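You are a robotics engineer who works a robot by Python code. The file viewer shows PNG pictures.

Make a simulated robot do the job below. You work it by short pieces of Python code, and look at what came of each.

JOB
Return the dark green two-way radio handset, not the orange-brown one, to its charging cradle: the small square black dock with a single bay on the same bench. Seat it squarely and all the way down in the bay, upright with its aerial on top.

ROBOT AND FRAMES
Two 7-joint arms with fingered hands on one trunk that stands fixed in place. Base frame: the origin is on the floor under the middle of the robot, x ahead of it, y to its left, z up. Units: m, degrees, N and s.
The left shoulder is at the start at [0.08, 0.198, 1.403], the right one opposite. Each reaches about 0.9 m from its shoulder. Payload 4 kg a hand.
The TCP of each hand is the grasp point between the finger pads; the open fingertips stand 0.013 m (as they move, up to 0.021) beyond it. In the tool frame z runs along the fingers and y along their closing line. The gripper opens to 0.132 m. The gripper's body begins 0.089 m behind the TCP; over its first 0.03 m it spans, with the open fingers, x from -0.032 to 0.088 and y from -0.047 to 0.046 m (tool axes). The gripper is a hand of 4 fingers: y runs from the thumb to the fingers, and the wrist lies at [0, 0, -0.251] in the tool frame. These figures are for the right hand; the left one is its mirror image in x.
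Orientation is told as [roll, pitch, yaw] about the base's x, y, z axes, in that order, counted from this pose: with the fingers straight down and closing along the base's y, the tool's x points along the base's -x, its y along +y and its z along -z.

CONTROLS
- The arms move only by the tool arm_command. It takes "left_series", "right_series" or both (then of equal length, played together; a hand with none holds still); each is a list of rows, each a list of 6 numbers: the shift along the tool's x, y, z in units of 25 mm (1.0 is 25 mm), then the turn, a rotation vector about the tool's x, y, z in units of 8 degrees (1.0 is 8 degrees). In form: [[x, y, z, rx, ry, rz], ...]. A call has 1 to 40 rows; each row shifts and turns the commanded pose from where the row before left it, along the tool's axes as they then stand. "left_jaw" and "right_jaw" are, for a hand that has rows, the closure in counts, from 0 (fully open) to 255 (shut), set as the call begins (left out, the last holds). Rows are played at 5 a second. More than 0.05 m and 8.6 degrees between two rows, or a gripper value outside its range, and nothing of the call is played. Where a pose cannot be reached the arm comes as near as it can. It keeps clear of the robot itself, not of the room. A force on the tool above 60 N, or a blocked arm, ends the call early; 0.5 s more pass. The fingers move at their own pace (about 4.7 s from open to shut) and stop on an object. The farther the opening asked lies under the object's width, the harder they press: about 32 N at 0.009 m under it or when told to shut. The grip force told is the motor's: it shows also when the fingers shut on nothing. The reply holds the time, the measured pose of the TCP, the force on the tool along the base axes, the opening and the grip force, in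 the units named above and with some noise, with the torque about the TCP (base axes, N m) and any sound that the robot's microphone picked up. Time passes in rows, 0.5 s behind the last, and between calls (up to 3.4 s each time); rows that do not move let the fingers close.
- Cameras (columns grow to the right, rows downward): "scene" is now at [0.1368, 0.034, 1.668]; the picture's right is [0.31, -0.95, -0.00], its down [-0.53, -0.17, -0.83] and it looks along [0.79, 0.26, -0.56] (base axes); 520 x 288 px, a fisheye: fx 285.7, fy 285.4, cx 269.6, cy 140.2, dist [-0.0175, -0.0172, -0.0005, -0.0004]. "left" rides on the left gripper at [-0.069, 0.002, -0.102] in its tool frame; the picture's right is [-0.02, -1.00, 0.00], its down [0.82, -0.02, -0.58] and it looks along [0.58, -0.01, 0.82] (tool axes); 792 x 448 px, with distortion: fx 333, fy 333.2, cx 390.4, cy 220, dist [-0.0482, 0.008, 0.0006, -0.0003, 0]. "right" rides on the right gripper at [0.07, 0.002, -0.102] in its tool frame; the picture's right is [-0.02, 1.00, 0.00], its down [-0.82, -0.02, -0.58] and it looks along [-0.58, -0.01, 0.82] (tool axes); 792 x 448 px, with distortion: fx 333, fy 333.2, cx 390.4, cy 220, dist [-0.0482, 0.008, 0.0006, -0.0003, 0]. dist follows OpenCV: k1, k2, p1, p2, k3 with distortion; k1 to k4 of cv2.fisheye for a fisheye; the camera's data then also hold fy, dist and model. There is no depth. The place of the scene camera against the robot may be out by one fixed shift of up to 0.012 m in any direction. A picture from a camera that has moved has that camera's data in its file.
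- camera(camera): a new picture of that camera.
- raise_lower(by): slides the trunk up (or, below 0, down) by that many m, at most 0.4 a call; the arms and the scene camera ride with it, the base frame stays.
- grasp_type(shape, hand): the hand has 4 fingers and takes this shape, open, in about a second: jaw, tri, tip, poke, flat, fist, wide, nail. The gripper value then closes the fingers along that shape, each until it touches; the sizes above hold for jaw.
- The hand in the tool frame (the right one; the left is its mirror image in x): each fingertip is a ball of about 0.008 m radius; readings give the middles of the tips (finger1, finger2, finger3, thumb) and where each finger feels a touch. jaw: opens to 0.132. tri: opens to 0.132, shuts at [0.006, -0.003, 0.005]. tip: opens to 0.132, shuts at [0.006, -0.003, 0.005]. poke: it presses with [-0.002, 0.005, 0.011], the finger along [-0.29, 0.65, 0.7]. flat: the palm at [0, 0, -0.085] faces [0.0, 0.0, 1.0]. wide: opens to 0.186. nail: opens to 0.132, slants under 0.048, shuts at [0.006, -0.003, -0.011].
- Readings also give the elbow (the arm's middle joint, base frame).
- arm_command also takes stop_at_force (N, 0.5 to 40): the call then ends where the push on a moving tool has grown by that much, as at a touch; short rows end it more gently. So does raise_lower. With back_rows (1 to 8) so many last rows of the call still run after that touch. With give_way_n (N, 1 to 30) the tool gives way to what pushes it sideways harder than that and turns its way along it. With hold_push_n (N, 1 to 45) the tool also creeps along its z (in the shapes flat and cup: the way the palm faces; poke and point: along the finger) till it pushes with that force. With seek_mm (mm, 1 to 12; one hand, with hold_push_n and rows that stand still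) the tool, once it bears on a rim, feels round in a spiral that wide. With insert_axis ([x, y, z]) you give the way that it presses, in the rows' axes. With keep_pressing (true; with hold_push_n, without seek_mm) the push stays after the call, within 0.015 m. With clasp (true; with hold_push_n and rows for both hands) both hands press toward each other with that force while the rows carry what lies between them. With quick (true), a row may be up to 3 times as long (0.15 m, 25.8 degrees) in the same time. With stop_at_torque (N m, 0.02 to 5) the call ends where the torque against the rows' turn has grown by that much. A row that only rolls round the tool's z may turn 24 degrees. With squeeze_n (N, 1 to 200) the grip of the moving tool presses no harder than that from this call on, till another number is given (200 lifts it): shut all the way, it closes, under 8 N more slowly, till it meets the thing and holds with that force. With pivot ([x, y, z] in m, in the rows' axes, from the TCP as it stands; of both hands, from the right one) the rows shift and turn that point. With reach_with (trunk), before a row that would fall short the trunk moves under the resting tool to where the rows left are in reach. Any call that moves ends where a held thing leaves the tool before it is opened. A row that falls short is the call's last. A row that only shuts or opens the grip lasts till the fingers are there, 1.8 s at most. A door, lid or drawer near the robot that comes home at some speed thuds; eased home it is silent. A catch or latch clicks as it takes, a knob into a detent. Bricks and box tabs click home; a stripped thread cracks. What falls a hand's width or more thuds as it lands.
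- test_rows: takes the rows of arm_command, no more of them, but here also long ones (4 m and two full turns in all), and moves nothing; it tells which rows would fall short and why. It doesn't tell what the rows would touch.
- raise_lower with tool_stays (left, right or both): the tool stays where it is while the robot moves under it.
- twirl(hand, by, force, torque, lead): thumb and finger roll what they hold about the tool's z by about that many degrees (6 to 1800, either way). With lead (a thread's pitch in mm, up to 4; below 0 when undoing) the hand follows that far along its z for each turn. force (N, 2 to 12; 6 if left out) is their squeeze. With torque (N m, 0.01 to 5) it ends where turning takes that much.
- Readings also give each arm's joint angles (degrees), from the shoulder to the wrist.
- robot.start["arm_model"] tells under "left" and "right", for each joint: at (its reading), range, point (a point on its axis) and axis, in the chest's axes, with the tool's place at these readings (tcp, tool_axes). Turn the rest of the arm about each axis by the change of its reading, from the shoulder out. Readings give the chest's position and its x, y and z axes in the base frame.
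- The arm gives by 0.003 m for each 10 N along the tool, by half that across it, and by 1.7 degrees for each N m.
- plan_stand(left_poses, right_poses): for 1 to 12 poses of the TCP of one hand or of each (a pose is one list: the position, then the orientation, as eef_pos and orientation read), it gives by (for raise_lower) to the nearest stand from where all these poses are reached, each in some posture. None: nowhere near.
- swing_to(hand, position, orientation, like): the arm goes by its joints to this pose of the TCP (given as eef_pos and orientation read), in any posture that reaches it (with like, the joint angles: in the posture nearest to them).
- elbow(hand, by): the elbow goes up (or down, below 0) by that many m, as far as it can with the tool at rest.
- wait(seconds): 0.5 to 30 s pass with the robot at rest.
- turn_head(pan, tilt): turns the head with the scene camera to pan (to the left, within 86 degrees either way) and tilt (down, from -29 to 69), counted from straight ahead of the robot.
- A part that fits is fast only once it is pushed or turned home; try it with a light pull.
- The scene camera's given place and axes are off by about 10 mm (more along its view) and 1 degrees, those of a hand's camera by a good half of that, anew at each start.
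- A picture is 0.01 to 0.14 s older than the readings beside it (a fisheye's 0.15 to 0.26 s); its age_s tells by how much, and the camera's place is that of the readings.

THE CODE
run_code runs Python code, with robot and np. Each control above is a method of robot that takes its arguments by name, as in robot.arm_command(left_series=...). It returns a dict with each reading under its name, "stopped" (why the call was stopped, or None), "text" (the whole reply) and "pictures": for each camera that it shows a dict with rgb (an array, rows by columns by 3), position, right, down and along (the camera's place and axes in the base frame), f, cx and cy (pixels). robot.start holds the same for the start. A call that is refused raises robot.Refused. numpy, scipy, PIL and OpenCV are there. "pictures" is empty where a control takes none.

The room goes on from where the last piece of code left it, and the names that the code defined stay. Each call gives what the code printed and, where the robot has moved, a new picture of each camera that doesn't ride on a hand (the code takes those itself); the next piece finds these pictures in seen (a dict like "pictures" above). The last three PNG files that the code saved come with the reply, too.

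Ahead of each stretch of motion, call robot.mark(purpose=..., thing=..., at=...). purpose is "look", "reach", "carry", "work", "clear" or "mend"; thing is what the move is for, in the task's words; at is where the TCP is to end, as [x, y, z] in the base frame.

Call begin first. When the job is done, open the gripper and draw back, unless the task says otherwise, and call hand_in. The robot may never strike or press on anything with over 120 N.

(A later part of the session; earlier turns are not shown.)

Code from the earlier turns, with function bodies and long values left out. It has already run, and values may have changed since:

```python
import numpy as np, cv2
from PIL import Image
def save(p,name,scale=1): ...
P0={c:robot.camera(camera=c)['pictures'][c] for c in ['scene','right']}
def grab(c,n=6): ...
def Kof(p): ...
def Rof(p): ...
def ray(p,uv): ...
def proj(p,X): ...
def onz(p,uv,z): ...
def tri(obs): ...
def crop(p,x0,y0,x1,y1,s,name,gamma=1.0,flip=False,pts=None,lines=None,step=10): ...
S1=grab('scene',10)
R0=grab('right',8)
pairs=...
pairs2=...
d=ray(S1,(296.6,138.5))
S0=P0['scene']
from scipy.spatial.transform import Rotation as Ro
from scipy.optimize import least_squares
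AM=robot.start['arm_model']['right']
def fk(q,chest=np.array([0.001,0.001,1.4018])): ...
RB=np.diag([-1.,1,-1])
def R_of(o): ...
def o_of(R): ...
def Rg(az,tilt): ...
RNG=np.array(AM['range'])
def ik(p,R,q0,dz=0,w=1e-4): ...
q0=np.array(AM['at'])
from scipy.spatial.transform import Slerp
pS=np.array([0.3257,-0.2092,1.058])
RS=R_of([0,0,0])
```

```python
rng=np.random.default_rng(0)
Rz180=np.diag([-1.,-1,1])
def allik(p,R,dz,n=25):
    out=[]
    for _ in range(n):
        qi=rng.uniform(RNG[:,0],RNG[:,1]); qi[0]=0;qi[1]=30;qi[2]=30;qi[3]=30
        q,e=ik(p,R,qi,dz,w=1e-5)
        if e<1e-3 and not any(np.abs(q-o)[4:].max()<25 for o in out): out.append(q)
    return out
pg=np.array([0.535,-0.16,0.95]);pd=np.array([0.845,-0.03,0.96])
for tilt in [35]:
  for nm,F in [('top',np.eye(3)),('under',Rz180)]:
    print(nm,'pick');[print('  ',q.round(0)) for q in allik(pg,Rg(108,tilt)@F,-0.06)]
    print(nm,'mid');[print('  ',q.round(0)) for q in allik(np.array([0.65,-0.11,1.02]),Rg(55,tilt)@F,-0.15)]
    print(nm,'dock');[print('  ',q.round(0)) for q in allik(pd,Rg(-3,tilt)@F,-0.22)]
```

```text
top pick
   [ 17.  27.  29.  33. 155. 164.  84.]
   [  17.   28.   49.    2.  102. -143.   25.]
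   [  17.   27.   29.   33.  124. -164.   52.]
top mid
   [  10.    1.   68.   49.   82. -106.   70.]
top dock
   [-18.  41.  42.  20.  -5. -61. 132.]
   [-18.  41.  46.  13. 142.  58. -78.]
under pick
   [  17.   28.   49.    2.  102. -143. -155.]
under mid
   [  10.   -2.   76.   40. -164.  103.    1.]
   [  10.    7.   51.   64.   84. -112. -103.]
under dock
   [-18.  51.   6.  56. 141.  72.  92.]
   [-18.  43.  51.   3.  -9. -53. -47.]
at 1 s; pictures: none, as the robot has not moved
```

```python
def seg_dist(P,a,b):
    t=np.clip((P-a)@(b-a)/((b-a)@(b-a)),0,1);return np.linalg.norm(P-(a+t[:,None]*(b-a)),axis=1)
def simswing(qa,qb,dz=0,show=True):
    ch=np.array([0.001,0.001,1.4018+dz]);T=[]
    for s in np.linspace(0,1,11):
        t,R,pts=fk(qa+(qb-qa)*s,ch);T.append(t)
        if show: print(round(s,1),t.round(3),'z',R[:,2].round(2),'x',R[:,0].round(2),'wrist',pts[5].round(3))
    T=np.array(T);return seg_dist(T,T[0],T[-1]).max(),T[:,2].min()
qn=np.array([17,20,49,15,102,-143,25.])
for back in [0.06,0.1,0.15]:
  for dz in [0,-0.05]:
    q,e=ik(pg-back*Rg(108,33)[:,2],Rg(108,33),qn,dz);print(back,dz,q.round(0),round(e,4))
qpre,e=ik(pg-0.15*Rg(108,33)[:,2],Rg(108,33),qn,0)
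print(simswing(q0,qpre))
for az,tl,p in [(20,20,[0.58,-0.33,1.08]),(40,25,[0.58,-0.33,1.08]),(0,15,[0.58,-0.33,1.09])]:
    qm,e=ik(np.array(p),Rg(az,tl),np.array([20,-40,90,50,60,-50,50.]),0);print(qm.round(0),e)
    print(simswing(q0,qm))
```

```text
0.06 0 [  22.   52.    8.   14.  100. -143.   18.] 0.0001
0.06 -0.05 [  22.   43.   32.    3.  108. -151.   29.] 0.0
0.1 0 [  24.   66.  -12.   19.  101. -146.   19.] 0.0034
0.1 -0.05 [  24.   54.   20.    3.  110. -155.   30.] 0.0
0.15 0 [  27.   70.  -12.   19.  104. -151.   23.] 0.0141
0.15 -0.05 [  27.   74.  -12.   17.  117. -164.   37.] 0.004
0.0 [ 0.326 -0.209  1.058] z [ 0.  0. -1.] x [-1.  0. -0.] wrist [ 0.326 -0.209  1.31 ]
0.1 [ 0.381 -0.33   1.036] z [ 0.08 -0.43 -0.9 ] x [-0.97 -0.23  0.02] wrist [ 0.36  -0.222  1.262]
0.2 [ 0.462 -0.421  1.057] z [ 0.25 -0.72 -0.64] x [-0.88 -0.44  0.15] wrist [ 0.399 -0.24   1.219]
0.3 [ 0.563 -0.464  1.102] z [ 0.49 -0.81 -0.33] x [-0.73 -0.59  0.36] wrist [ 0.44  -0.261  1.184]
0.4 [ 0.668 -0.454  1.143] z [ 0.74 -0.67 -0.05] x [-0.52 -0.62  0.59] wrist [ 0.481 -0.286  1.157]
0.5 [ 0.755 -0.402  1.164] z [ 0.93 -0.35  0.1 ] x [-0.28 -0.53  0.8 ] wrist [ 0.521 -0.315  1.139]
0.6 [ 0.806 -0.329  1.157] z [0.99 0.07 0.1 ] x [-0.08 -0.33  0.94] wrist [ 0.557 -0.346  1.131]
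0.7 [ 0.807 -0.26   1.127] z [ 0.88  0.48 -0.02] x [ 0.06 -0.07  1.  ] wrist [ 0.586 -0.379  1.132]
0.8 [ 0.757 -0.219  1.087] z [ 0.6   0.77 -0.22] x [0.09 0.21 0.97] wrist [ 0.607 -0.413  1.141]
0.9 [ 0.67  -0.223  1.052] z [ 0.2   0.88 -0.42] x [0.   0.43 0.9 ] wrist [ 0.619 -0.445  1.157]
1.0 [ 0.566 -0.276  1.035] z [-0.22  0.79 -0.58] x [-0.18  0.55  0.82] wrist [ 0.621 -0.474  1.18 ]
(np.float64(0.2743804611856283), np.float64(1.0348149353388771))
[ 38. -38.  84.  48.  85. -73.  37.] 8.115333787363913e-06
0.0 [ 0.326 -0.209  1.058] z [ 0.  0. -1.] x [-1.  0. -0.] wrist [ 0.326 -0.209  1.31 ]
0.1 [ 0.349 -0.316  1.061] z [ 0.05 -0.36 -0.93] x [-0.99 -0.1  -0.01] wrist [ 0.337 -0.225  1.294]
0.2 [ 0.375 -0.409  1.093] z [ 0.12 -0.66 -0.74] x [-0.98 -0.21  0.04] wrist [ 0.346 -0.242  1.279]
0.3 [ 0.409 -0.475  1.144] z [ 0.22 -0.85 -0.48] x [-0.93 -0.32  0.15] wrist [ 0.354 -0.261  1.264]
0.4 [ 0.451 -0.51   1.2  ] z [ 0.36 -0.91 -0.2 ] x [-0.86 -0.41  0.31] wrist [ 0.36  -0.281  1.249]
0.5 [ 0.5   -0.513  1.244] z [ 0.54 -0.84  0.04] x [-0.74 -0.45  0.5 ] wrist [ 0.365 -0.301  1.235]
0.6 [ 0.549 -0.491  1.265] z [ 0.72 -0.67  0.18] x [-0.58 -0.44  0.69] wrist [ 0.367 -0.323  1.22 ]
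0.7 [ 0.59  -0.452  1.256] z [ 0.88 -0.43  0.2 ] x [-0.37 -0.37  0.85] wrist [ 0.368 -0.344  1.206]
0.8 [ 0.614 -0.405  1.217] z [ 0.98 -0.16  0.1 ] x [-0.14 -0.25  0.96] wrist [ 0.367 -0.366  1.192]
0.9 [ 0.612 -0.362  1.155] z [ 0.99  0.1  -0.1 ] x [ 0.11 -0.08  0.99] wrist [ 0.363 -0.389  1.179]
1.0 [ 0.58 -0.33  1.08] z [ 0.88  0.32 -0.34] x [0.32 0.12 0.94] wrist [ 0.358 -0.411  1.166]
(np.float64(0.2585941121299824), np.float64(1.0583))
[  41.  -15.   79.   30.   95. -101.   39.] 1.493806698507542e-05
0.0 [ 0.326 -0.209  1.058] z [ 0.  0. -1.] x [-1.  0. -0.] wrist [ 0.326 -0.209  1.31 ]
0.1 [ 0.36  -0.324  1.061] z [ 0.06 -0.38 -0.92] x [-0.99 -0.13 -0.02] wrist [ 0.344 -0.227  1.292]
0.2 [ 0.401 -0.42   1.098] z [ 0.16 -0.69 -0.71] x [-0.96 -0.27  0.04] wrist [ 0.36  -0.248  1.276]
0.3 [ 0.451 -0.486  1.155] z [ 0.3  -0.86 -0.42] x [-0.9  -0.4   0.15] wrist [ 0.375 -0.271  1.261]
0.4 [ 0.507 -0.515  1.215] z [ 0.48 -0.87 -0.12] x [-0.81 -0.49  0.33] wrist [ 0.387 -0.296  1.246]
0.5 [ 0.565 -0.508  1.26 ] z [ 0.67 -0.74  0.11] x [-0.67 -0.53  0.53] wrist [ 0.397 -0.323  1.233]
0.6 [ 0.617 -0.475  1.278] z [ 0.84 -0.49  0.22] x [-0.48 -0.49  0.73] wrist [ 0.405 -0.352  1.221]
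0.7 [ 0.652 -0.427  1.262] z [ 0.96 -0.18  0.21] x [-0.26 -0.38  0.89] wrist [ 0.41  -0.382  1.211]
0.8 [ 0.66  -0.379  1.217] z [0.99 0.13 0.06] x [-0.03 -0.21  0.98] wrist [ 0.412 -0.413  1.201]
0.9 [ 0.637 -0.344  1.151] z [ 0.9   0.4  -0.17] x [0.17 0.02 0.98] wrist [ 0.41  -0.444  1.193]
1.0 [ 0.58 -0.33  1.08] z [ 0.69  0.58 -0.42] x [0.32 0.27 0.91] wrist [ 0.406 -0.476  1.186]
(np.float64(0.25375501135091405), np.float64(1.0583))
[ 27. -53.  83.  63.  65. -38.  41.] 4.647275115858258e-06
0.0 [ 0.326 -0.209  1.058] z [ 0.  0. -1.] x [-1.  0. -0.] wrist [ 0.326 -0.209  1.31 ]
0.1 [ 0.338 -0.307  1.059] z [ 0.03 -0.35 -0.94] x [-1.   -0.06 -0.  ] wrist [ 0.332 -0.22   1.295]
0.2 [ 0.353 -0.392  1.087] z [ 0.06 -0.64 -0.77] x [-0.99 -0.14  0.04] wrist [ 0.337 -0.231  1.279]
0.3 [ 0.374 -0.455  1.133] z [ 0.13 -0.84 -0.52] x [-0.96 -0.23  0.13] wrist [ 0.341 -0.243  1.264]
0.4 [ 0.404 -0.491  1.186] z [ 0.24 -0.94 -0.25] x [-0.92 -0.3   0.26] wrist [ 0.343 -0.256  1.249]
0.5 [ 0.443 -0.5    1.231] z [ 0.39 -0.92 -0.01] x [-0.83 -0.35  0.44] wrist [ 0.345 -0.268  1.233]
0.6 [ 0.488 -0.484  1.257] z [ 0.57 -0.81  0.16] x [-0.69 -0.37  0.62] wrist [ 0.346 -0.281  1.217]
0.7 [ 0.533 -0.451  1.256] z [ 0.75 -0.63  0.21] x [-0.51 -0.34  0.79] wrist [ 0.345 -0.293  1.202]
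0.8 [ 0.57  -0.409  1.225] z [ 0.9  -0.41  0.15] x [-0.28 -0.26  0.93] wrist [ 0.344 -0.306  1.186]
0.9 [ 0.588 -0.366  1.166] z [ 0.98 -0.19 -0.02] x [-0.01 -0.14  0.99] wrist [ 0.341 -0.318  1.171]
1.0 [ 0.58 -0.33  1.09] z [ 0.97  0.   -0.26] x [ 0.26 -0.    0.97] wrist [ 0.337 -0.33   1.155]
(np.float64(0.25724607501535185), np.float64(1.0583))
at 1 s; pictures: none, as the robot has not moved
```

```python
from scipy.interpolate import CubicSpline, PchipInterpolator
def rows_from(poses,p,R):
    rows=[]
    for p1,R1 in poses:
        rows.append(list(R.T@(p1-p)/0.025)+list(np.degrees(Ro.from_matrix(R.T@R1).as_rotvec())/8));p,R=p1,R1
    return [[float(v) for v in r] for r in rows]
def line(p0,R0_,p1,R1,n=None,dp=0.025,da=7,ease=False):
    ang=np.degrees(Ro.from_matrix(R0_.T@R1).magnitude())
    if n is None: n=int(max(1,np.ceil(np.linalg.norm(p1-p0)/dp),np.ceil(ang/da)))
    sl=Slerp([0,1],Ro.from_matrix([R0_,R1]));ss=np.linspace(0,1,n+1)[1:]
    if ease: ss=0.5*ss+0.5*(3*ss**2-2*ss**3)
    return [(p0+(p1-p0)*s,sl(min(s,1)).as_matrix()) for s in ss]
def resample(dense,dp=0.035,da=8.2):
    c=[0]
    for (a,A),(b,B) in zip(dense[:-1],dense[1:]):
        c.append(c[-1]+max(np.linalg.norm(b-a)/dp,np.degrees(Ro.from_matrix(A.T@B).magnitude())/da,1e-9))
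    c=np.array(c);n=int(np.ceil(c[-1]));P=np.array([d[0] for d in dense]);sl=Slerp(c,Ro.from_matrix([d[1] for d in dense]))
    return [(np.array([np.interp(t,c,P[:,i]) for i in range(3)]),sl(min(t,c[-1])).as_matrix()) for t in np.linspace(0,c[-1],n+1)[1:]]
TILT=30
pW=np.array([0.615,-0.315,1.09]);RW=Rg(62,24)
qW,e=ik(pW,RW,np.array([35,0,70,20,95,-110,30.]),0);print(qW.round(0),e)
qM=np.array([14,-50,90,55,88,20,22.])
cs=CubicSpline([0,0.52,1],np.stack([q0,qM,qW]))
dense=[]
for s in np.linspace(0,1,101):
    t,R,pts=fk(cs(s));dense.append((t,R))
    if round(s*100)%10==0: print(round(s,1),cs(s).round(0),t.round(3),R[:,2].round(2),pts[5].round(3))
path1=resample(dense);print(len(path1))
cur_p=np.array([0.3257,-0.2092,1.0582]);cur_R=R_of([-0.05,0,-0.1])
rows1=rows_from(path1,cur_p,cur_R)
r=robot.test_rows(right_series=rows1);print(r)
Rp=Rg(108,TILT)
ext=[(pg-0.07*Rp[:,2],Rp),(pg,Rp),(pg+[0,0,0.08],Rp),(np.array([0.72,-0.08,1.08]),Rg(0,TILT))]
print(robot.test_rows(right_series=rows_from(path1+ext,cur_p,cur_R)))
```

```text
[  37.   21.   57.    9.  106. -120.   34.] 8.442701459333615e-06
0.0 [  3. -64.  92.  90. 106. 164.  13.] [ 0.326 -0.209  1.058] [ 0.  0. -1.] [ 0.326 -0.209  1.31 ]
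0.1 [  4. -66.  95.  84.  99. 137.  14.] [ 0.336 -0.33   1.065] [ 0.01 -0.46 -0.89] [ 0.332 -0.213  1.287]
0.2 [  5. -66.  96.  78.  94. 109.  16.] [ 0.37  -0.418  1.11 ] [ 0.12 -0.78 -0.61] [ 0.34  -0.221  1.263]
0.3 [  8. -64.  95.  72.  91.  82.  18.] [ 0.431 -0.459  1.163] [ 0.32 -0.9  -0.29] [ 0.351 -0.232  1.237]
0.4 [ 10. -59.  94.  64.  89.  54.  20.] [ 0.508 -0.453  1.197] [ 0.57 -0.82 -0.05] [ 0.364 -0.247  1.21 ]
0.5 [ 13. -52.  91.  57.  88.  26.  22.] [ 0.585 -0.413  1.2  ] [ 0.81 -0.58  0.06] [ 0.381 -0.267  1.184]
0.6 [ 17. -42.  87.  48.  89.  -3.  24.] [ 0.646 -0.358  1.174] [ 0.97 -0.25  0.05] [ 0.403 -0.295  1.162]
0.7 [ 21. -30.  81.  39.  91. -32.  26.] [ 0.68  -0.306  1.134] [ 0.99  0.1  -0.05] [ 0.43  -0.332  1.146]
0.8 [ 26. -15.  74.  30.  95. -61.  29.] [ 0.683 -0.274  1.098] [ 0.89  0.42 -0.17] [ 0.46  -0.381  1.142]
0.9 [ 31.   2.  66.  20. 100. -90.  31.] [ 0.66  -0.275  1.081] [ 0.68  0.67 -0.29] [ 0.488 -0.443  1.155]
1.0 [  37.   21.   57.    9.  106. -120.   34.] [ 0.615 -0.315  1.09 ] [ 0.43  0.81 -0.41] [ 0.507 -0.518  1.192]
31
{'stopped': None, 'text': "right hand would fall short: row 20, 21, 22, 23, 24, 25, 26, 27, 28, 29, 30, 31 (row 20: the arm would meet the robot's body; short by 0.01 m and 3.0 degrees; another posture of the arm reaches the last pose; with reach_with the robot looks for a place from which the rows are in reach)\nright fingertips at the last pose, as now bent (base frame): [[0.686, -0.34, 1.105], [0.68, -0.352, 1.072], [0.549, -0.283, 1.072], [0.556, -0.27, 1.105]]", 'right hand would fall short': "row 20, 21, 22, 23, 24, 25, 26, 27, 28, 29, 30, 31 (row 20: the arm would meet the robot's body; short by 0.01 m and 3.0 degrees; another posture of the arm reaches the last pose; with reach_with the robot looks for a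 place from which the rows are in reach)", 'right fingertips at the last pose, as now bent (base frame)': [[0.686, -0.34, 1.105], [0.68, -0.352, 1.072], [0.549, -0.283, 1.072], [0.556, -0.27, 1.105]], 'pictures': {}}
{'stopped': None, 'text': "right hand would fall short: row 20, 21, 22, 23, 24, 25, 26, 27, 28, 29, 30, 31, 32, 33, 34, 35 (row 20: the arm would meet the robot's body; short by 0.01 m and 3.0 degrees; another posture of the arm reaches the last pose; with reach_with the robot looks for a place from which the rows are in reach)\nright fingertips at the last pose, as now bent (base frame): [[0.734, -0.154, 1.094], [0.716, -0.154, 1.063], [0.715, -0.006, 1.063], [0.733, -0.006, 1.094]]", 'right hand would fall short': "row 20, 21, 22, 23, 24, 25, 26, 27, 28, 29, 30, 31, 32, 33, 34, 35 (row 20: the arm would meet the robot's body; short by 0.01 m and 3.0 degrees; another posture of the arm reaches the last pose; with reach_with the robot looks for a place from which the rows are in reach)", 'right fingertips at the last pose, as now bent (base frame)': [[0.734, -0.154, 1.094], [0.716, -0.154, 1.063], [0.715, -0.006, 1.063], [0.733, -0.006, 1.094]], 'pictures': {}}
at 1 s; pictures: scene
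```

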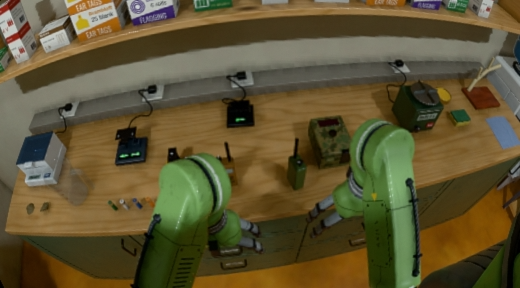

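```python
def mkpath(qM,qW,sm=0.5,show=False,da=8.2):
    cs=CubicSpline([0,sm,1],np.stack([q0,qM,qW]));dense=[]
    for s in np.linspace(0,1,101):
        t,R,pts=fk(cs(s));dense.append((t,R))
        if show and round(s*100)%10==0: print(round(s,1),cs(s).round(0),t.round(3),R[:,2].round(2),pts[5].round(3))
    return resample(dense,da=da)
def short(rows):
    return robot.test_rows(right_series=rows)['text'].split('\n')[0][:330]
pW=np.array([0.60,-0.245,1.09]);RW=Rg(75,27)
qW,e=ik(pW,RW,np.array([35,0,70,20,95,-110,30.]),0);print(qW.round(0),e)
for qM in [[8,-45,88,55,88,20,22],[8,-35,85,45,88,20,22],[10,-25,80,38,90,20,22],[8,-35,85,45,75,20,22],[8,-35,85,45,60,20,22],[8,-35,85,55,88,20,22],[8,-35,85,55,70,20,22]]:
    pth=mkpath(np.array(qM,float),qW)
    P=np.array([p for p,_ in pth])
    print(qM,len(pth),P.max(0).round(3),P.min(0).round(3));print('   ',short(rows_from(pth+ext,cur_p,cur_R)))
```

```text
[  30.   20.   61.    7.  107. -128.   37.] 8.395054867536382e-06
[8, -45, 88, 55, 88, 20, 22] 32 [ 0.701 -0.186  1.224] [ 0.33  -0.436  1.055]
    right hand would fall short: row 33 (row 33: the arm is stretched; short by 0.01 m and 3.0 degrees; another posture of the arm reaches the last pose; with reach_with the robot looks for a place from which the rows are in reach)
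[8, -35, 85, 45, 88, 20, 22] 32 [ 0.728 -0.191  1.194] [ 0.332 -0.437  1.05 ]
    right hand would fall short: row 33 (row 33: the arm is stretched; short by 0.01 m and 3.0 degrees; another posture of the arm reaches the last pose; with reach_with the robot looks for a place from which the rows are in reach)
[10, -25, 80, 38, 90, 20, 22] 32 [ 0.752 -0.206  1.17 ] [ 0.334 -0.449  1.044]
    right hand would fall short: row 33 (row 33: the arm is stretched; short by 0.01 m and 3.0 degrees; another posture of the arm reaches the last pose; with reach_with the robot looks for a place from which the rows are in reach)
[8, -35, 85, 45, 75, 20, 22] 33 [ 0.727 -0.199  1.225] [ 0.331 -0.45   1.053]
    right hand would fall short: row 34 (row 34: the arm is stretched; short by 0.015 m and 4.0 degrees; another posture of the arm reaches the last pose; with reach_with the robot looks for a place from which the rows are in reach)
[8, -35, 85, 45, 60, 20, 22] 35 [ 0.724 -0.212  1.267] [ 0.33  -0.46   1.043]
    right hand would fall short: row 36 (row 36: the arm is stretched; short by 0.01 m and 3.0 degrees; another posture of the arm reaches the last pose; with reach_with the robot looks for a place from which the rows are in reach)
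[8, -35, 85, 55, 88, 20, 22] 32 [ 0.73  -0.194  1.287] [ 0.335 -0.437  1.057]
    right hand would fall short: row 33 (row 33: the arm is stretched; short by 0.01 m and 3.0 degrees; another posture of the arm reaches the last pose; with reach_with the robot looks for a place from which the rows are in reach)
[8, -35, 85, 55, 70, 20, 22] 34 [ 0.732 -0.208  1.322] [ 0.333 -0.454  1.058]
    right hand would fall short: row 35 (row 35: the arm is stretched; short by 0.01 m and 3.0 degrees; another posture of the arm reaches the last pose; with reach_with the robot looks for a place from which the rows are in reach)
at 1 s; pictures: scene
```

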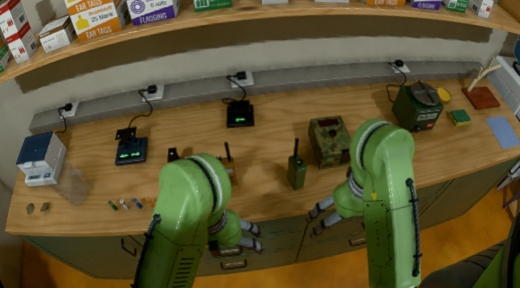

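```python
for xw in [0.97,1.0,1.03]:
    d=ray(S0,(1010/3,257/3));X=S0['position']+d*(xw-S0['position'][0])/d[0]
    print('shelf back',X.round(3),'front top',onz(S0,(1000/3,368/3),X[2]).round(3),onz(S1,(1000/3,28/3),X[2]).round(3))
# radio heading from the right camera: top face edges
for z in [0.975]:
    A=[onz(R0,uv,z) for uv in [(456.5,327.3),(428.5,332),(466.5,358.5),(435.5,363),(424.5,333)]]
    print(np.round(A,4))
    print(np.degrees(np.arctan2(*(A[0]-A[1])[1::-1])),np.degrees(np.arctan2(*(A[3]-A[4])[1::-1])))
B=[onz(R0,uv,0.868) for uv in [(440,246.5),(419,251)]];print(np.round(B,4),np.degrees(np.arctan2(*(B[0]-B[1])[1::-1])))
path1=mkpath(np.array([8,-45,88,54,88,20,22.]),qW,show=True)
print(short(rows_from(path1+ext[1:],cur_p,cur_R)))
# clearance of the hand's box to aerial
def handpts(w=0.082):
    g=[[x,y,z] for x in(-.035,0,.035) for y in(-w,-w/2,0,w/2,w) for z in(.013,-.03,-.08,-.138)]+[[.088,y,z] for y in(-.03,0,.03) for z in(-.089,-.12)]
    return np.array(g)
aer=np.array([[0.554,-0.161,z] for z in np.linspace(0.97,1.07,11)])
print([round(float(np.linalg.norm((p+handpts()@R.T)[:,None]-aer[None],axis=2).min()),3) for p,R in path1])
print(np.max([(p+handpts()@R.T).max(0) for p,R in path1],0),np.min([(p+handpts()@R.T).min(0) for p,R in path1],0))
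```

```text
shelf back [0.97  0.084 1.33 ] front top [0.734 0.067 1.33 ] [ 0.733 -0.284  1.33 ]
shelf back [1.    0.086 1.318] front top [0.756 0.069 1.318] [ 0.757 -0.294  1.318]
shelf back [1.03  0.088 1.306] front top [0.777 0.07  1.306] [ 0.782 -0.305  1.306]
[[ 0.5074 -0.1542  0.975 ]
 [ 0.5133 -0.1789  0.975 ]
 [ 0.5568 -0.1398  0.975 ]
 [ 0.5635 -0.1698  0.975 ]
 [ 0.5147 -0.1825  0.975 ]]
103.55309450400816 14.503476124467458
[[ 0.5031 -0.1564  0.868 ]
 [ 0.5091 -0.1802  0.868 ]] 104.3219139495924
0.0 [  3. -64.  92.  90. 106. 164.  13.] [ 0.326 -0.209  1.058] [ 0.  0. -1.] [ 0.326 -0.209  1.31 ]
0.1 [  3. -64.  93.  84.  99. 135.  14.] [ 0.348 -0.329  1.065] [ 0.04 -0.48 -0.87] [ 0.338 -0.208  1.285]
0.2 [  3. -62.  93.  77.  94. 107.  16.] [ 0.398 -0.41   1.115] [ 0.19 -0.8  -0.58] [ 0.351 -0.21   1.26 ]
0.3 [  4. -58.  92.  70.  91.  78.  18.] [ 0.472 -0.436  1.173] [ 0.42 -0.87 -0.24] [ 0.366 -0.216  1.234]
0.4 [  6. -52.  91.  62.  89.  49.  20.] [ 0.557 -0.409  1.21 ] [ 0.68 -0.73  0.  ] [ 0.384 -0.226  1.209]
0.5 [  8. -45.  88.  54.  88.  20.  22.] [ 0.632 -0.349  1.212] [ 0.9  -0.43  0.1 ] [ 0.406 -0.242  1.187]
0.6 [ 11. -36.  84.  45.  89.  -9.  24.] [ 0.683 -0.278  1.185] [ 1.   -0.05  0.06] [ 0.433 -0.265  1.168]
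0.7 [ 15. -24.  80.  36.  91. -39.  27.] [ 0.701 -0.219  1.143] [ 0.95  0.31 -0.06] [ 0.462 -0.297  1.157]
0.8 [ 19. -11.  74.  27.  95. -68.  30.] [ 0.687 -0.187  1.107] [ 0.77  0.61 -0.2 ] [ 0.494 -0.34   1.157]
0.9 [ 24.   3.  68.  17. 100. -98.  33.] [ 0.65  -0.195  1.088] [ 0.51  0.79 -0.33] [ 0.522 -0.394  1.171]
1.0 [  30.   20.   61.    7.  107. -128.   37.] [ 0.6   -0.245  1.09 ] [ 0.23  0.86 -0.45] [ 0.542 -0.461  1.204]
every row is in reach
[0.193, 0.194, 0.198, 0.2, 0.204, 0.207, 0.208, 0.21, 0.211, 0.213, 0.211, 0.208, 0.203, 0.195, 0.186, 0.174, 0.161, 0.146, 0.132, 0.117, 0.102, 0.087, 0.074, 0.064, 0.056, 0.041, 0.03, 0.033, 0.018, 0.015, 0.021, 0.061]
[ 0.75381786 -0.11175747  1.29663598] [ 0.2401194  -0.47694206  1.01261346]
at 1 s; pictures: scene
```

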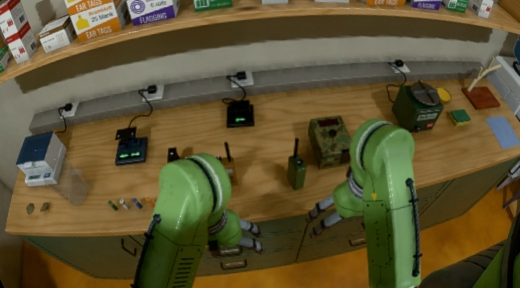

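```python
def clear(pth,w=0.07):
    H=handpts(w)
    return min(float(np.linalg.norm((p+H@R.T)[:,None]-aer[None],axis=2).min()) for p,R in pth)
Rp=Rg(104,TILT)
ext=[(pg,Rp),(pg+[0,0,0.08],Rp),(np.array([0.72,-0.08,1.08]),Rg(0,TILT))]
cands={}
for pW,az in [([0.60,-0.27,1.09],80),([0.62,-0.28,1.09],72),([0.59,-0.265,1.08],85)]:
  qW,e=ik(np.array(pW),Rg(az,28),np.array([35,20,50,10,95,-110,30.]),0);print(pW,az,qW.round(0),round(e,4))
  for qM in [[10,-42,87,52,88,20,22],[13,-38,86,48,88,20,22],[15,-32,84,43,88,20,22]]:
    pth=mkpath(np.array(qM,float),qW);cands[(az,qM[0])]=(pth,qM,qW)
    Hs=np.concatenate([p+handpts(0.07)@R.T for p,R in pth])
    ds=np.hypot(np.clip(0.735-Hs[:,0],0,9),np.clip(1.29-Hs[:,2],0,9)).min()
    print(' ',qM,len(pth),'aer',round(clear(pth),3),'shelf',round(ds,3),Hs.max(0).round(3),Hs.min(0).round(3));print('   ',short(rows_from(pth+ext,cur_p,cur_R)))
```

```text
[0.6, -0.27, 1.09] 80 [  31.   33.   49.    2.  108. -134.   34.] 0.0
  [10, -42, 87, 52, 88, 20, 22] 33 aer 0.041 shelf 0.054 [ 0.763 -0.141  1.296] [ 0.241 -0.486  1.021]
    every row is in reach
  [13, -38, 86, 48, 88, 20, 22] 33 aer 0.048 shelf 0.055 [ 0.768 -0.154  1.288] [ 0.242 -0.508  1.017]
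    every row is in reach
  [15, -32, 84, 43, 88, 20, 22] 33 aer 0.055 shelf 0.051 [ 0.778 -0.155  1.279] [ 0.243 -0.525  1.012]
    every row is in reach
[0.62, -0.28, 1.09] 72 [  32.   30.   52.    4.  104. -125.   33.] 0.0
  [10, -42, 87, 52, 88, 20, 22] 32 aer 0.063 shelf 0.054 [ 0.764 -0.153  1.295] [ 0.241 -0.484  1.02 ]
    every row is in reach
  [13, -38, 86, 48, 88, 20, 22] 32 aer 0.068 shelf 0.055 [ 0.768 -0.154  1.287] [ 0.242 -0.506  1.016]
    every row is in reach
  [15, -32, 84, 43, 88, 20, 22] 32 aer 0.073 shelf 0.051 [ 0.777 -0.155  1.279] [ 0.243 -0.524  1.011]
    every row is in reach
[0.59, -0.265, 1.08] 85 [  31.   37.   44.    2.  110. -139.   33.] 0.0
  [10, -42, 87, 52, 88, 20, 22] 33 aer 0.031 shelf 0.056 [ 0.764 -0.134  1.297] [ 0.241 -0.487  1.022]
    every row is in reach
  [13, -38, 86, 48, 88, 20, 22] 34 aer 0.039 shelf 0.055 [ 0.769 -0.154  1.289] [ 0.242 -0.509  1.019]
    every row is in reach
  [15, -32, 84, 43, 88, 20, 22] 34 aer 0.045 shelf 0.051 [ 0.779 -0.155  1.28 ] [ 0.243 -0.526  1.014]
    every row is in reach
at 1 s; pictures: scene
```

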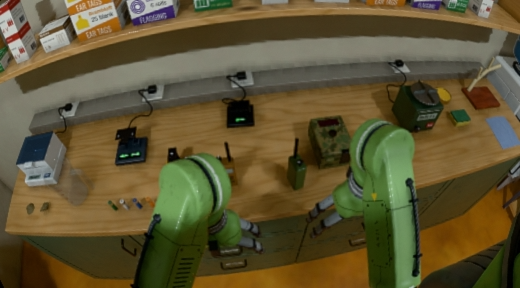

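```python
path1=cands[(72,13)][0]
rows1=rows_from(path1,cur_p,cur_R)
ok=True
for k in range(4):
    t=short(rows_from(path1+ext,cur_p+rng.normal(0,0.002,3),cur_R@Ro.from_rotvec(rng.normal(0,0.01,3)).as_matrix()));print(t)
    ok&=('every row' in t) or ('row 33' in t and 'row 2' not in t and 'row 1' not in t)
def brief(r):
    for k in ['clock','stopped','right_eef_pos','right_orientation','right_wrist_force','right_torque','right_gripper_width','right_gripper_force','right_fingertips','right_joint angles','chest position','left_eef_pos']:
        print(k,r.get(k))
    for k in r:
        if k not in robot.start: print('  +',k,r[k])
if ok:
    robot.mark(purpose="reach",thing="dark green two-way radio handset",at=[0.535,-0.16,0.948])
    r=robot.arm_command(right_series=rows1,right_jaw=60);brief(r)
    cur_p,cur_R=path1[-1]
    print(cur_p,o_of(cur_R))
    R1=grab('right',8)
    Image.fromarray(R1['rgb'][::-1,::-1]).resize((1584,896),Image.LANCZOS).save('right.png')
```

```text
every row is in reach
every row is in reach
every row is in reach
every row is in reach
clock 8.3
stopped None
right_eef_pos [0.6209, -0.2827, 1.0889]
right_orientation [0.2, 62.0, -107.9]
right_wrist_force [0.4, 0.1, -0.7]
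right_torque [0.02, 0.03, 0.0]
right_gripper_width 0.0994
right_gripper_force 0.1
right_fingertips [[0.018, 0.0593, 0.0054], [-0.0176, 0.0587, 0.0044], [-0.018, -0.0588, 0.0052], [0.0179, -0.0595, 0.0046]]
right_joint angles [32.1, 27.7, 48.0, 14.4, 107.0, -128.0, 38.9]
chest position [0.0024, -0.001, 1.4009]
left_eef_pos [0.3132, 0.0531, 1.0569]
  + right joints allow a turn about the tool's z of [140.0, -230.0]
[ 0.62000005 -0.27999911  1.08999916] [   0.00106092   61.99971181 -107.99983142]
at 8 s; pictures: scene, right.png
```

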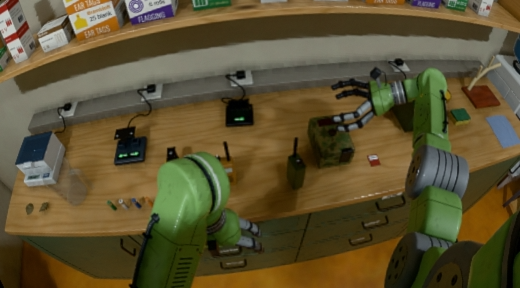

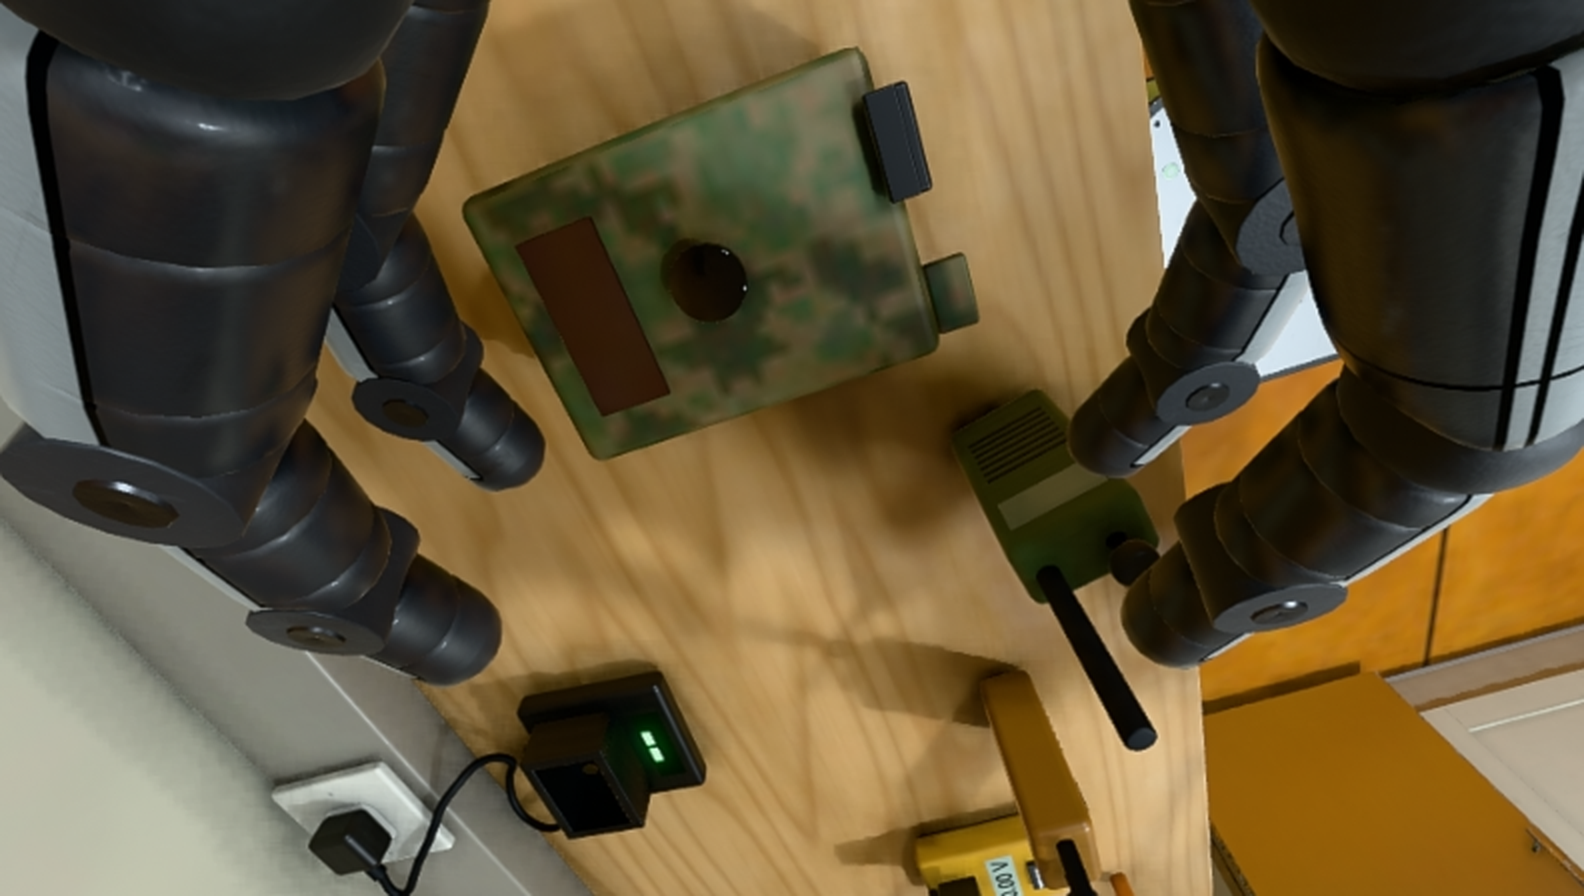

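```python
print({k:v for k,v in R1.items() if k!='rgb'})
crop(R1,200,65,330,265,6,'a.png',gamma=0.55)
crop(R1,430,20,545,120,10,'b.png',gamma=0.45,step=5)
crop(R1,295,210,570,435,4,'c.png',gamma=0.7)
```

```text
{'position': array([ 0.6064, -0.3354,  1.1989]), 'right': array([ 0.9462, -0.3228, -0.0199]), 'down': array([-0.2969, -0.8428, -0.4489]), 'along': array([ 0.1282,  0.4306, -0.8934]), 'f': 333.0, 'cx': 390.4, 'cy': 220.0, 'fy': 333.2, 'dist': array([-0.0482,  0.008 ,  0.0006, -0.0003,  0.    ]), 'model': 'radial', 'age_s': 0.043}
at 8 s; pictures: a.png, b.png, c.png
```

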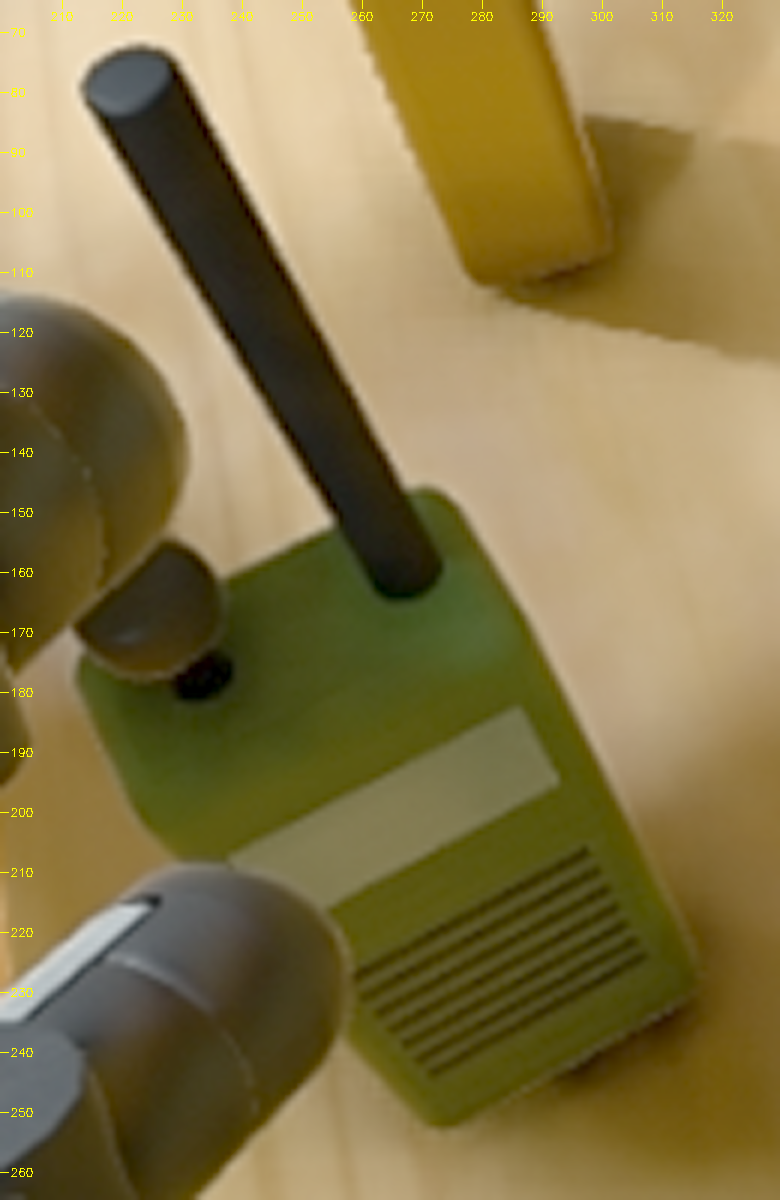

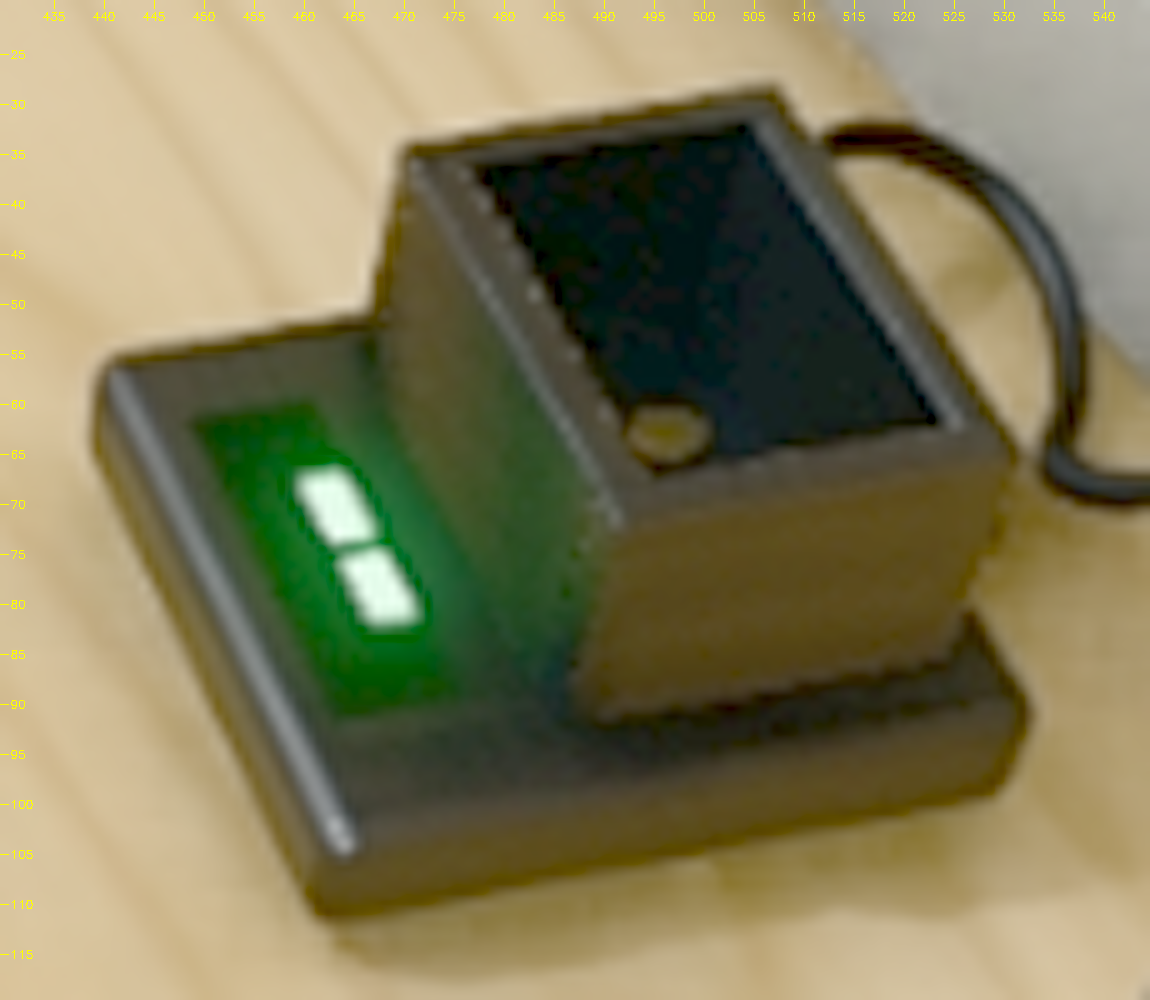

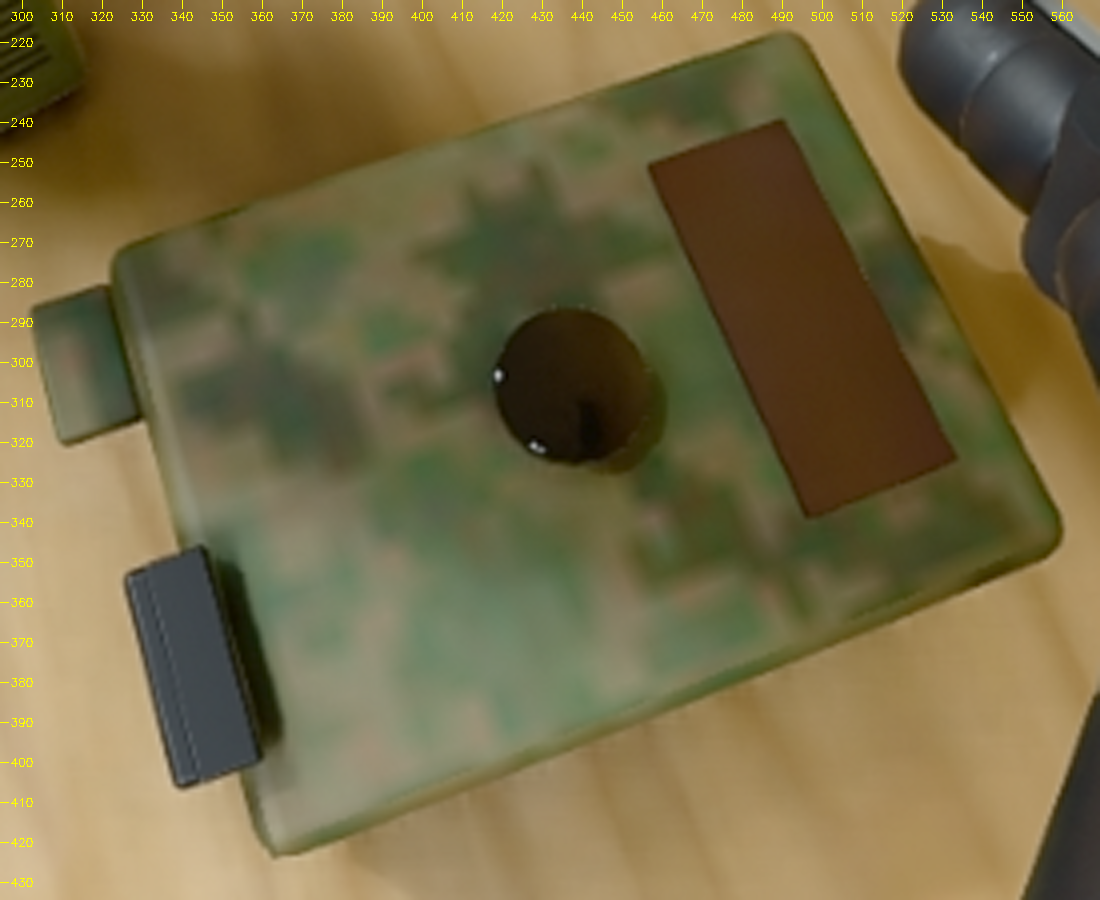

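```python
from scipy.ndimage import map_coordinates
def readings(n=6):
    rs=[robot.camera(camera='right') for _ in range(n)]
    return rs
rs=readings(3);print(rs[0].keys());print(rs[0]['text'])
# nominal mount
Rt0=R_of(robot.start['right_orientation']);pt0=np.array(robot.start['right_eef_pos'])
Rt1=R_of(r['right_orientation']);pt1=np.array(r['right_eef_pos'])
print(Rt0.T@Rof(P0['right']),Rt0.T@(P0['right']['position']-pt0))
print(Rt1.T@Rof(R1),Rt1.T@(R1['position']-pt1))
Mn=Rt1.T@Rof(R1);mn=Rt1.T@(R1['position']-pt1)
def toolcam(p,M=Mn,m=mn):
    q=dict(p);q['position']=m;q['right'],q['down'],q['along']=M.T;return q
tips0=np.array([[.018,.074,.005],[-.018,.074,.005],[-.018,-.074,.005],[.018,-.074,.005]])
tips1=tips0*[1,0.059/0.074,1]
def ballpts(c,X,rad=0.008):
    d=X-c['position'];L=np.linalg.norm(d);d=d/L;a=np.cross(d,[1,0,0.]);a/=np.linalg.norm(a);b=np.cross(d,a)
    th=np.arcsin(rad/L)
    return proj(c,[c['position']+d*np.cos(th)+np.sin(th)*(a*np.cos(t)+b*np.sin(t)) for t in np.linspace(0,6.28,30)])
crop(R0,130,80,660,270,3,'a.png',gamma=0.7,pts=np.concatenate([ballpts(toolcam(R0),t) for t in tips0]),step=20)
crop(R1,130,80,660,270,3,'b.png',gamma=0.7,pts=np.concatenate([ballpts(toolcam(R1),t) for t in tips1]),step=20)
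```

```text
dict_keys(['stopped', 'text', 'taken', 'pictures'])
taken
[[-0.02248313 -0.8161857  -0.57735207]
 [ 0.99974598 -0.01926415 -0.01169874]
 [-0.00157385 -0.57746844  0.81641149]] [ 0.06830796  0.00198599 -0.10060362]
[[-0.02520013 -0.81570307 -0.57792166]
 [ 0.99968111 -0.02150151 -0.01324269]
 [-0.00162409 -0.57807109  0.81598479]] [ 0.07148841  0.00274812 -0.09984686]
at 8 s; pictures: a.png, b.png
```

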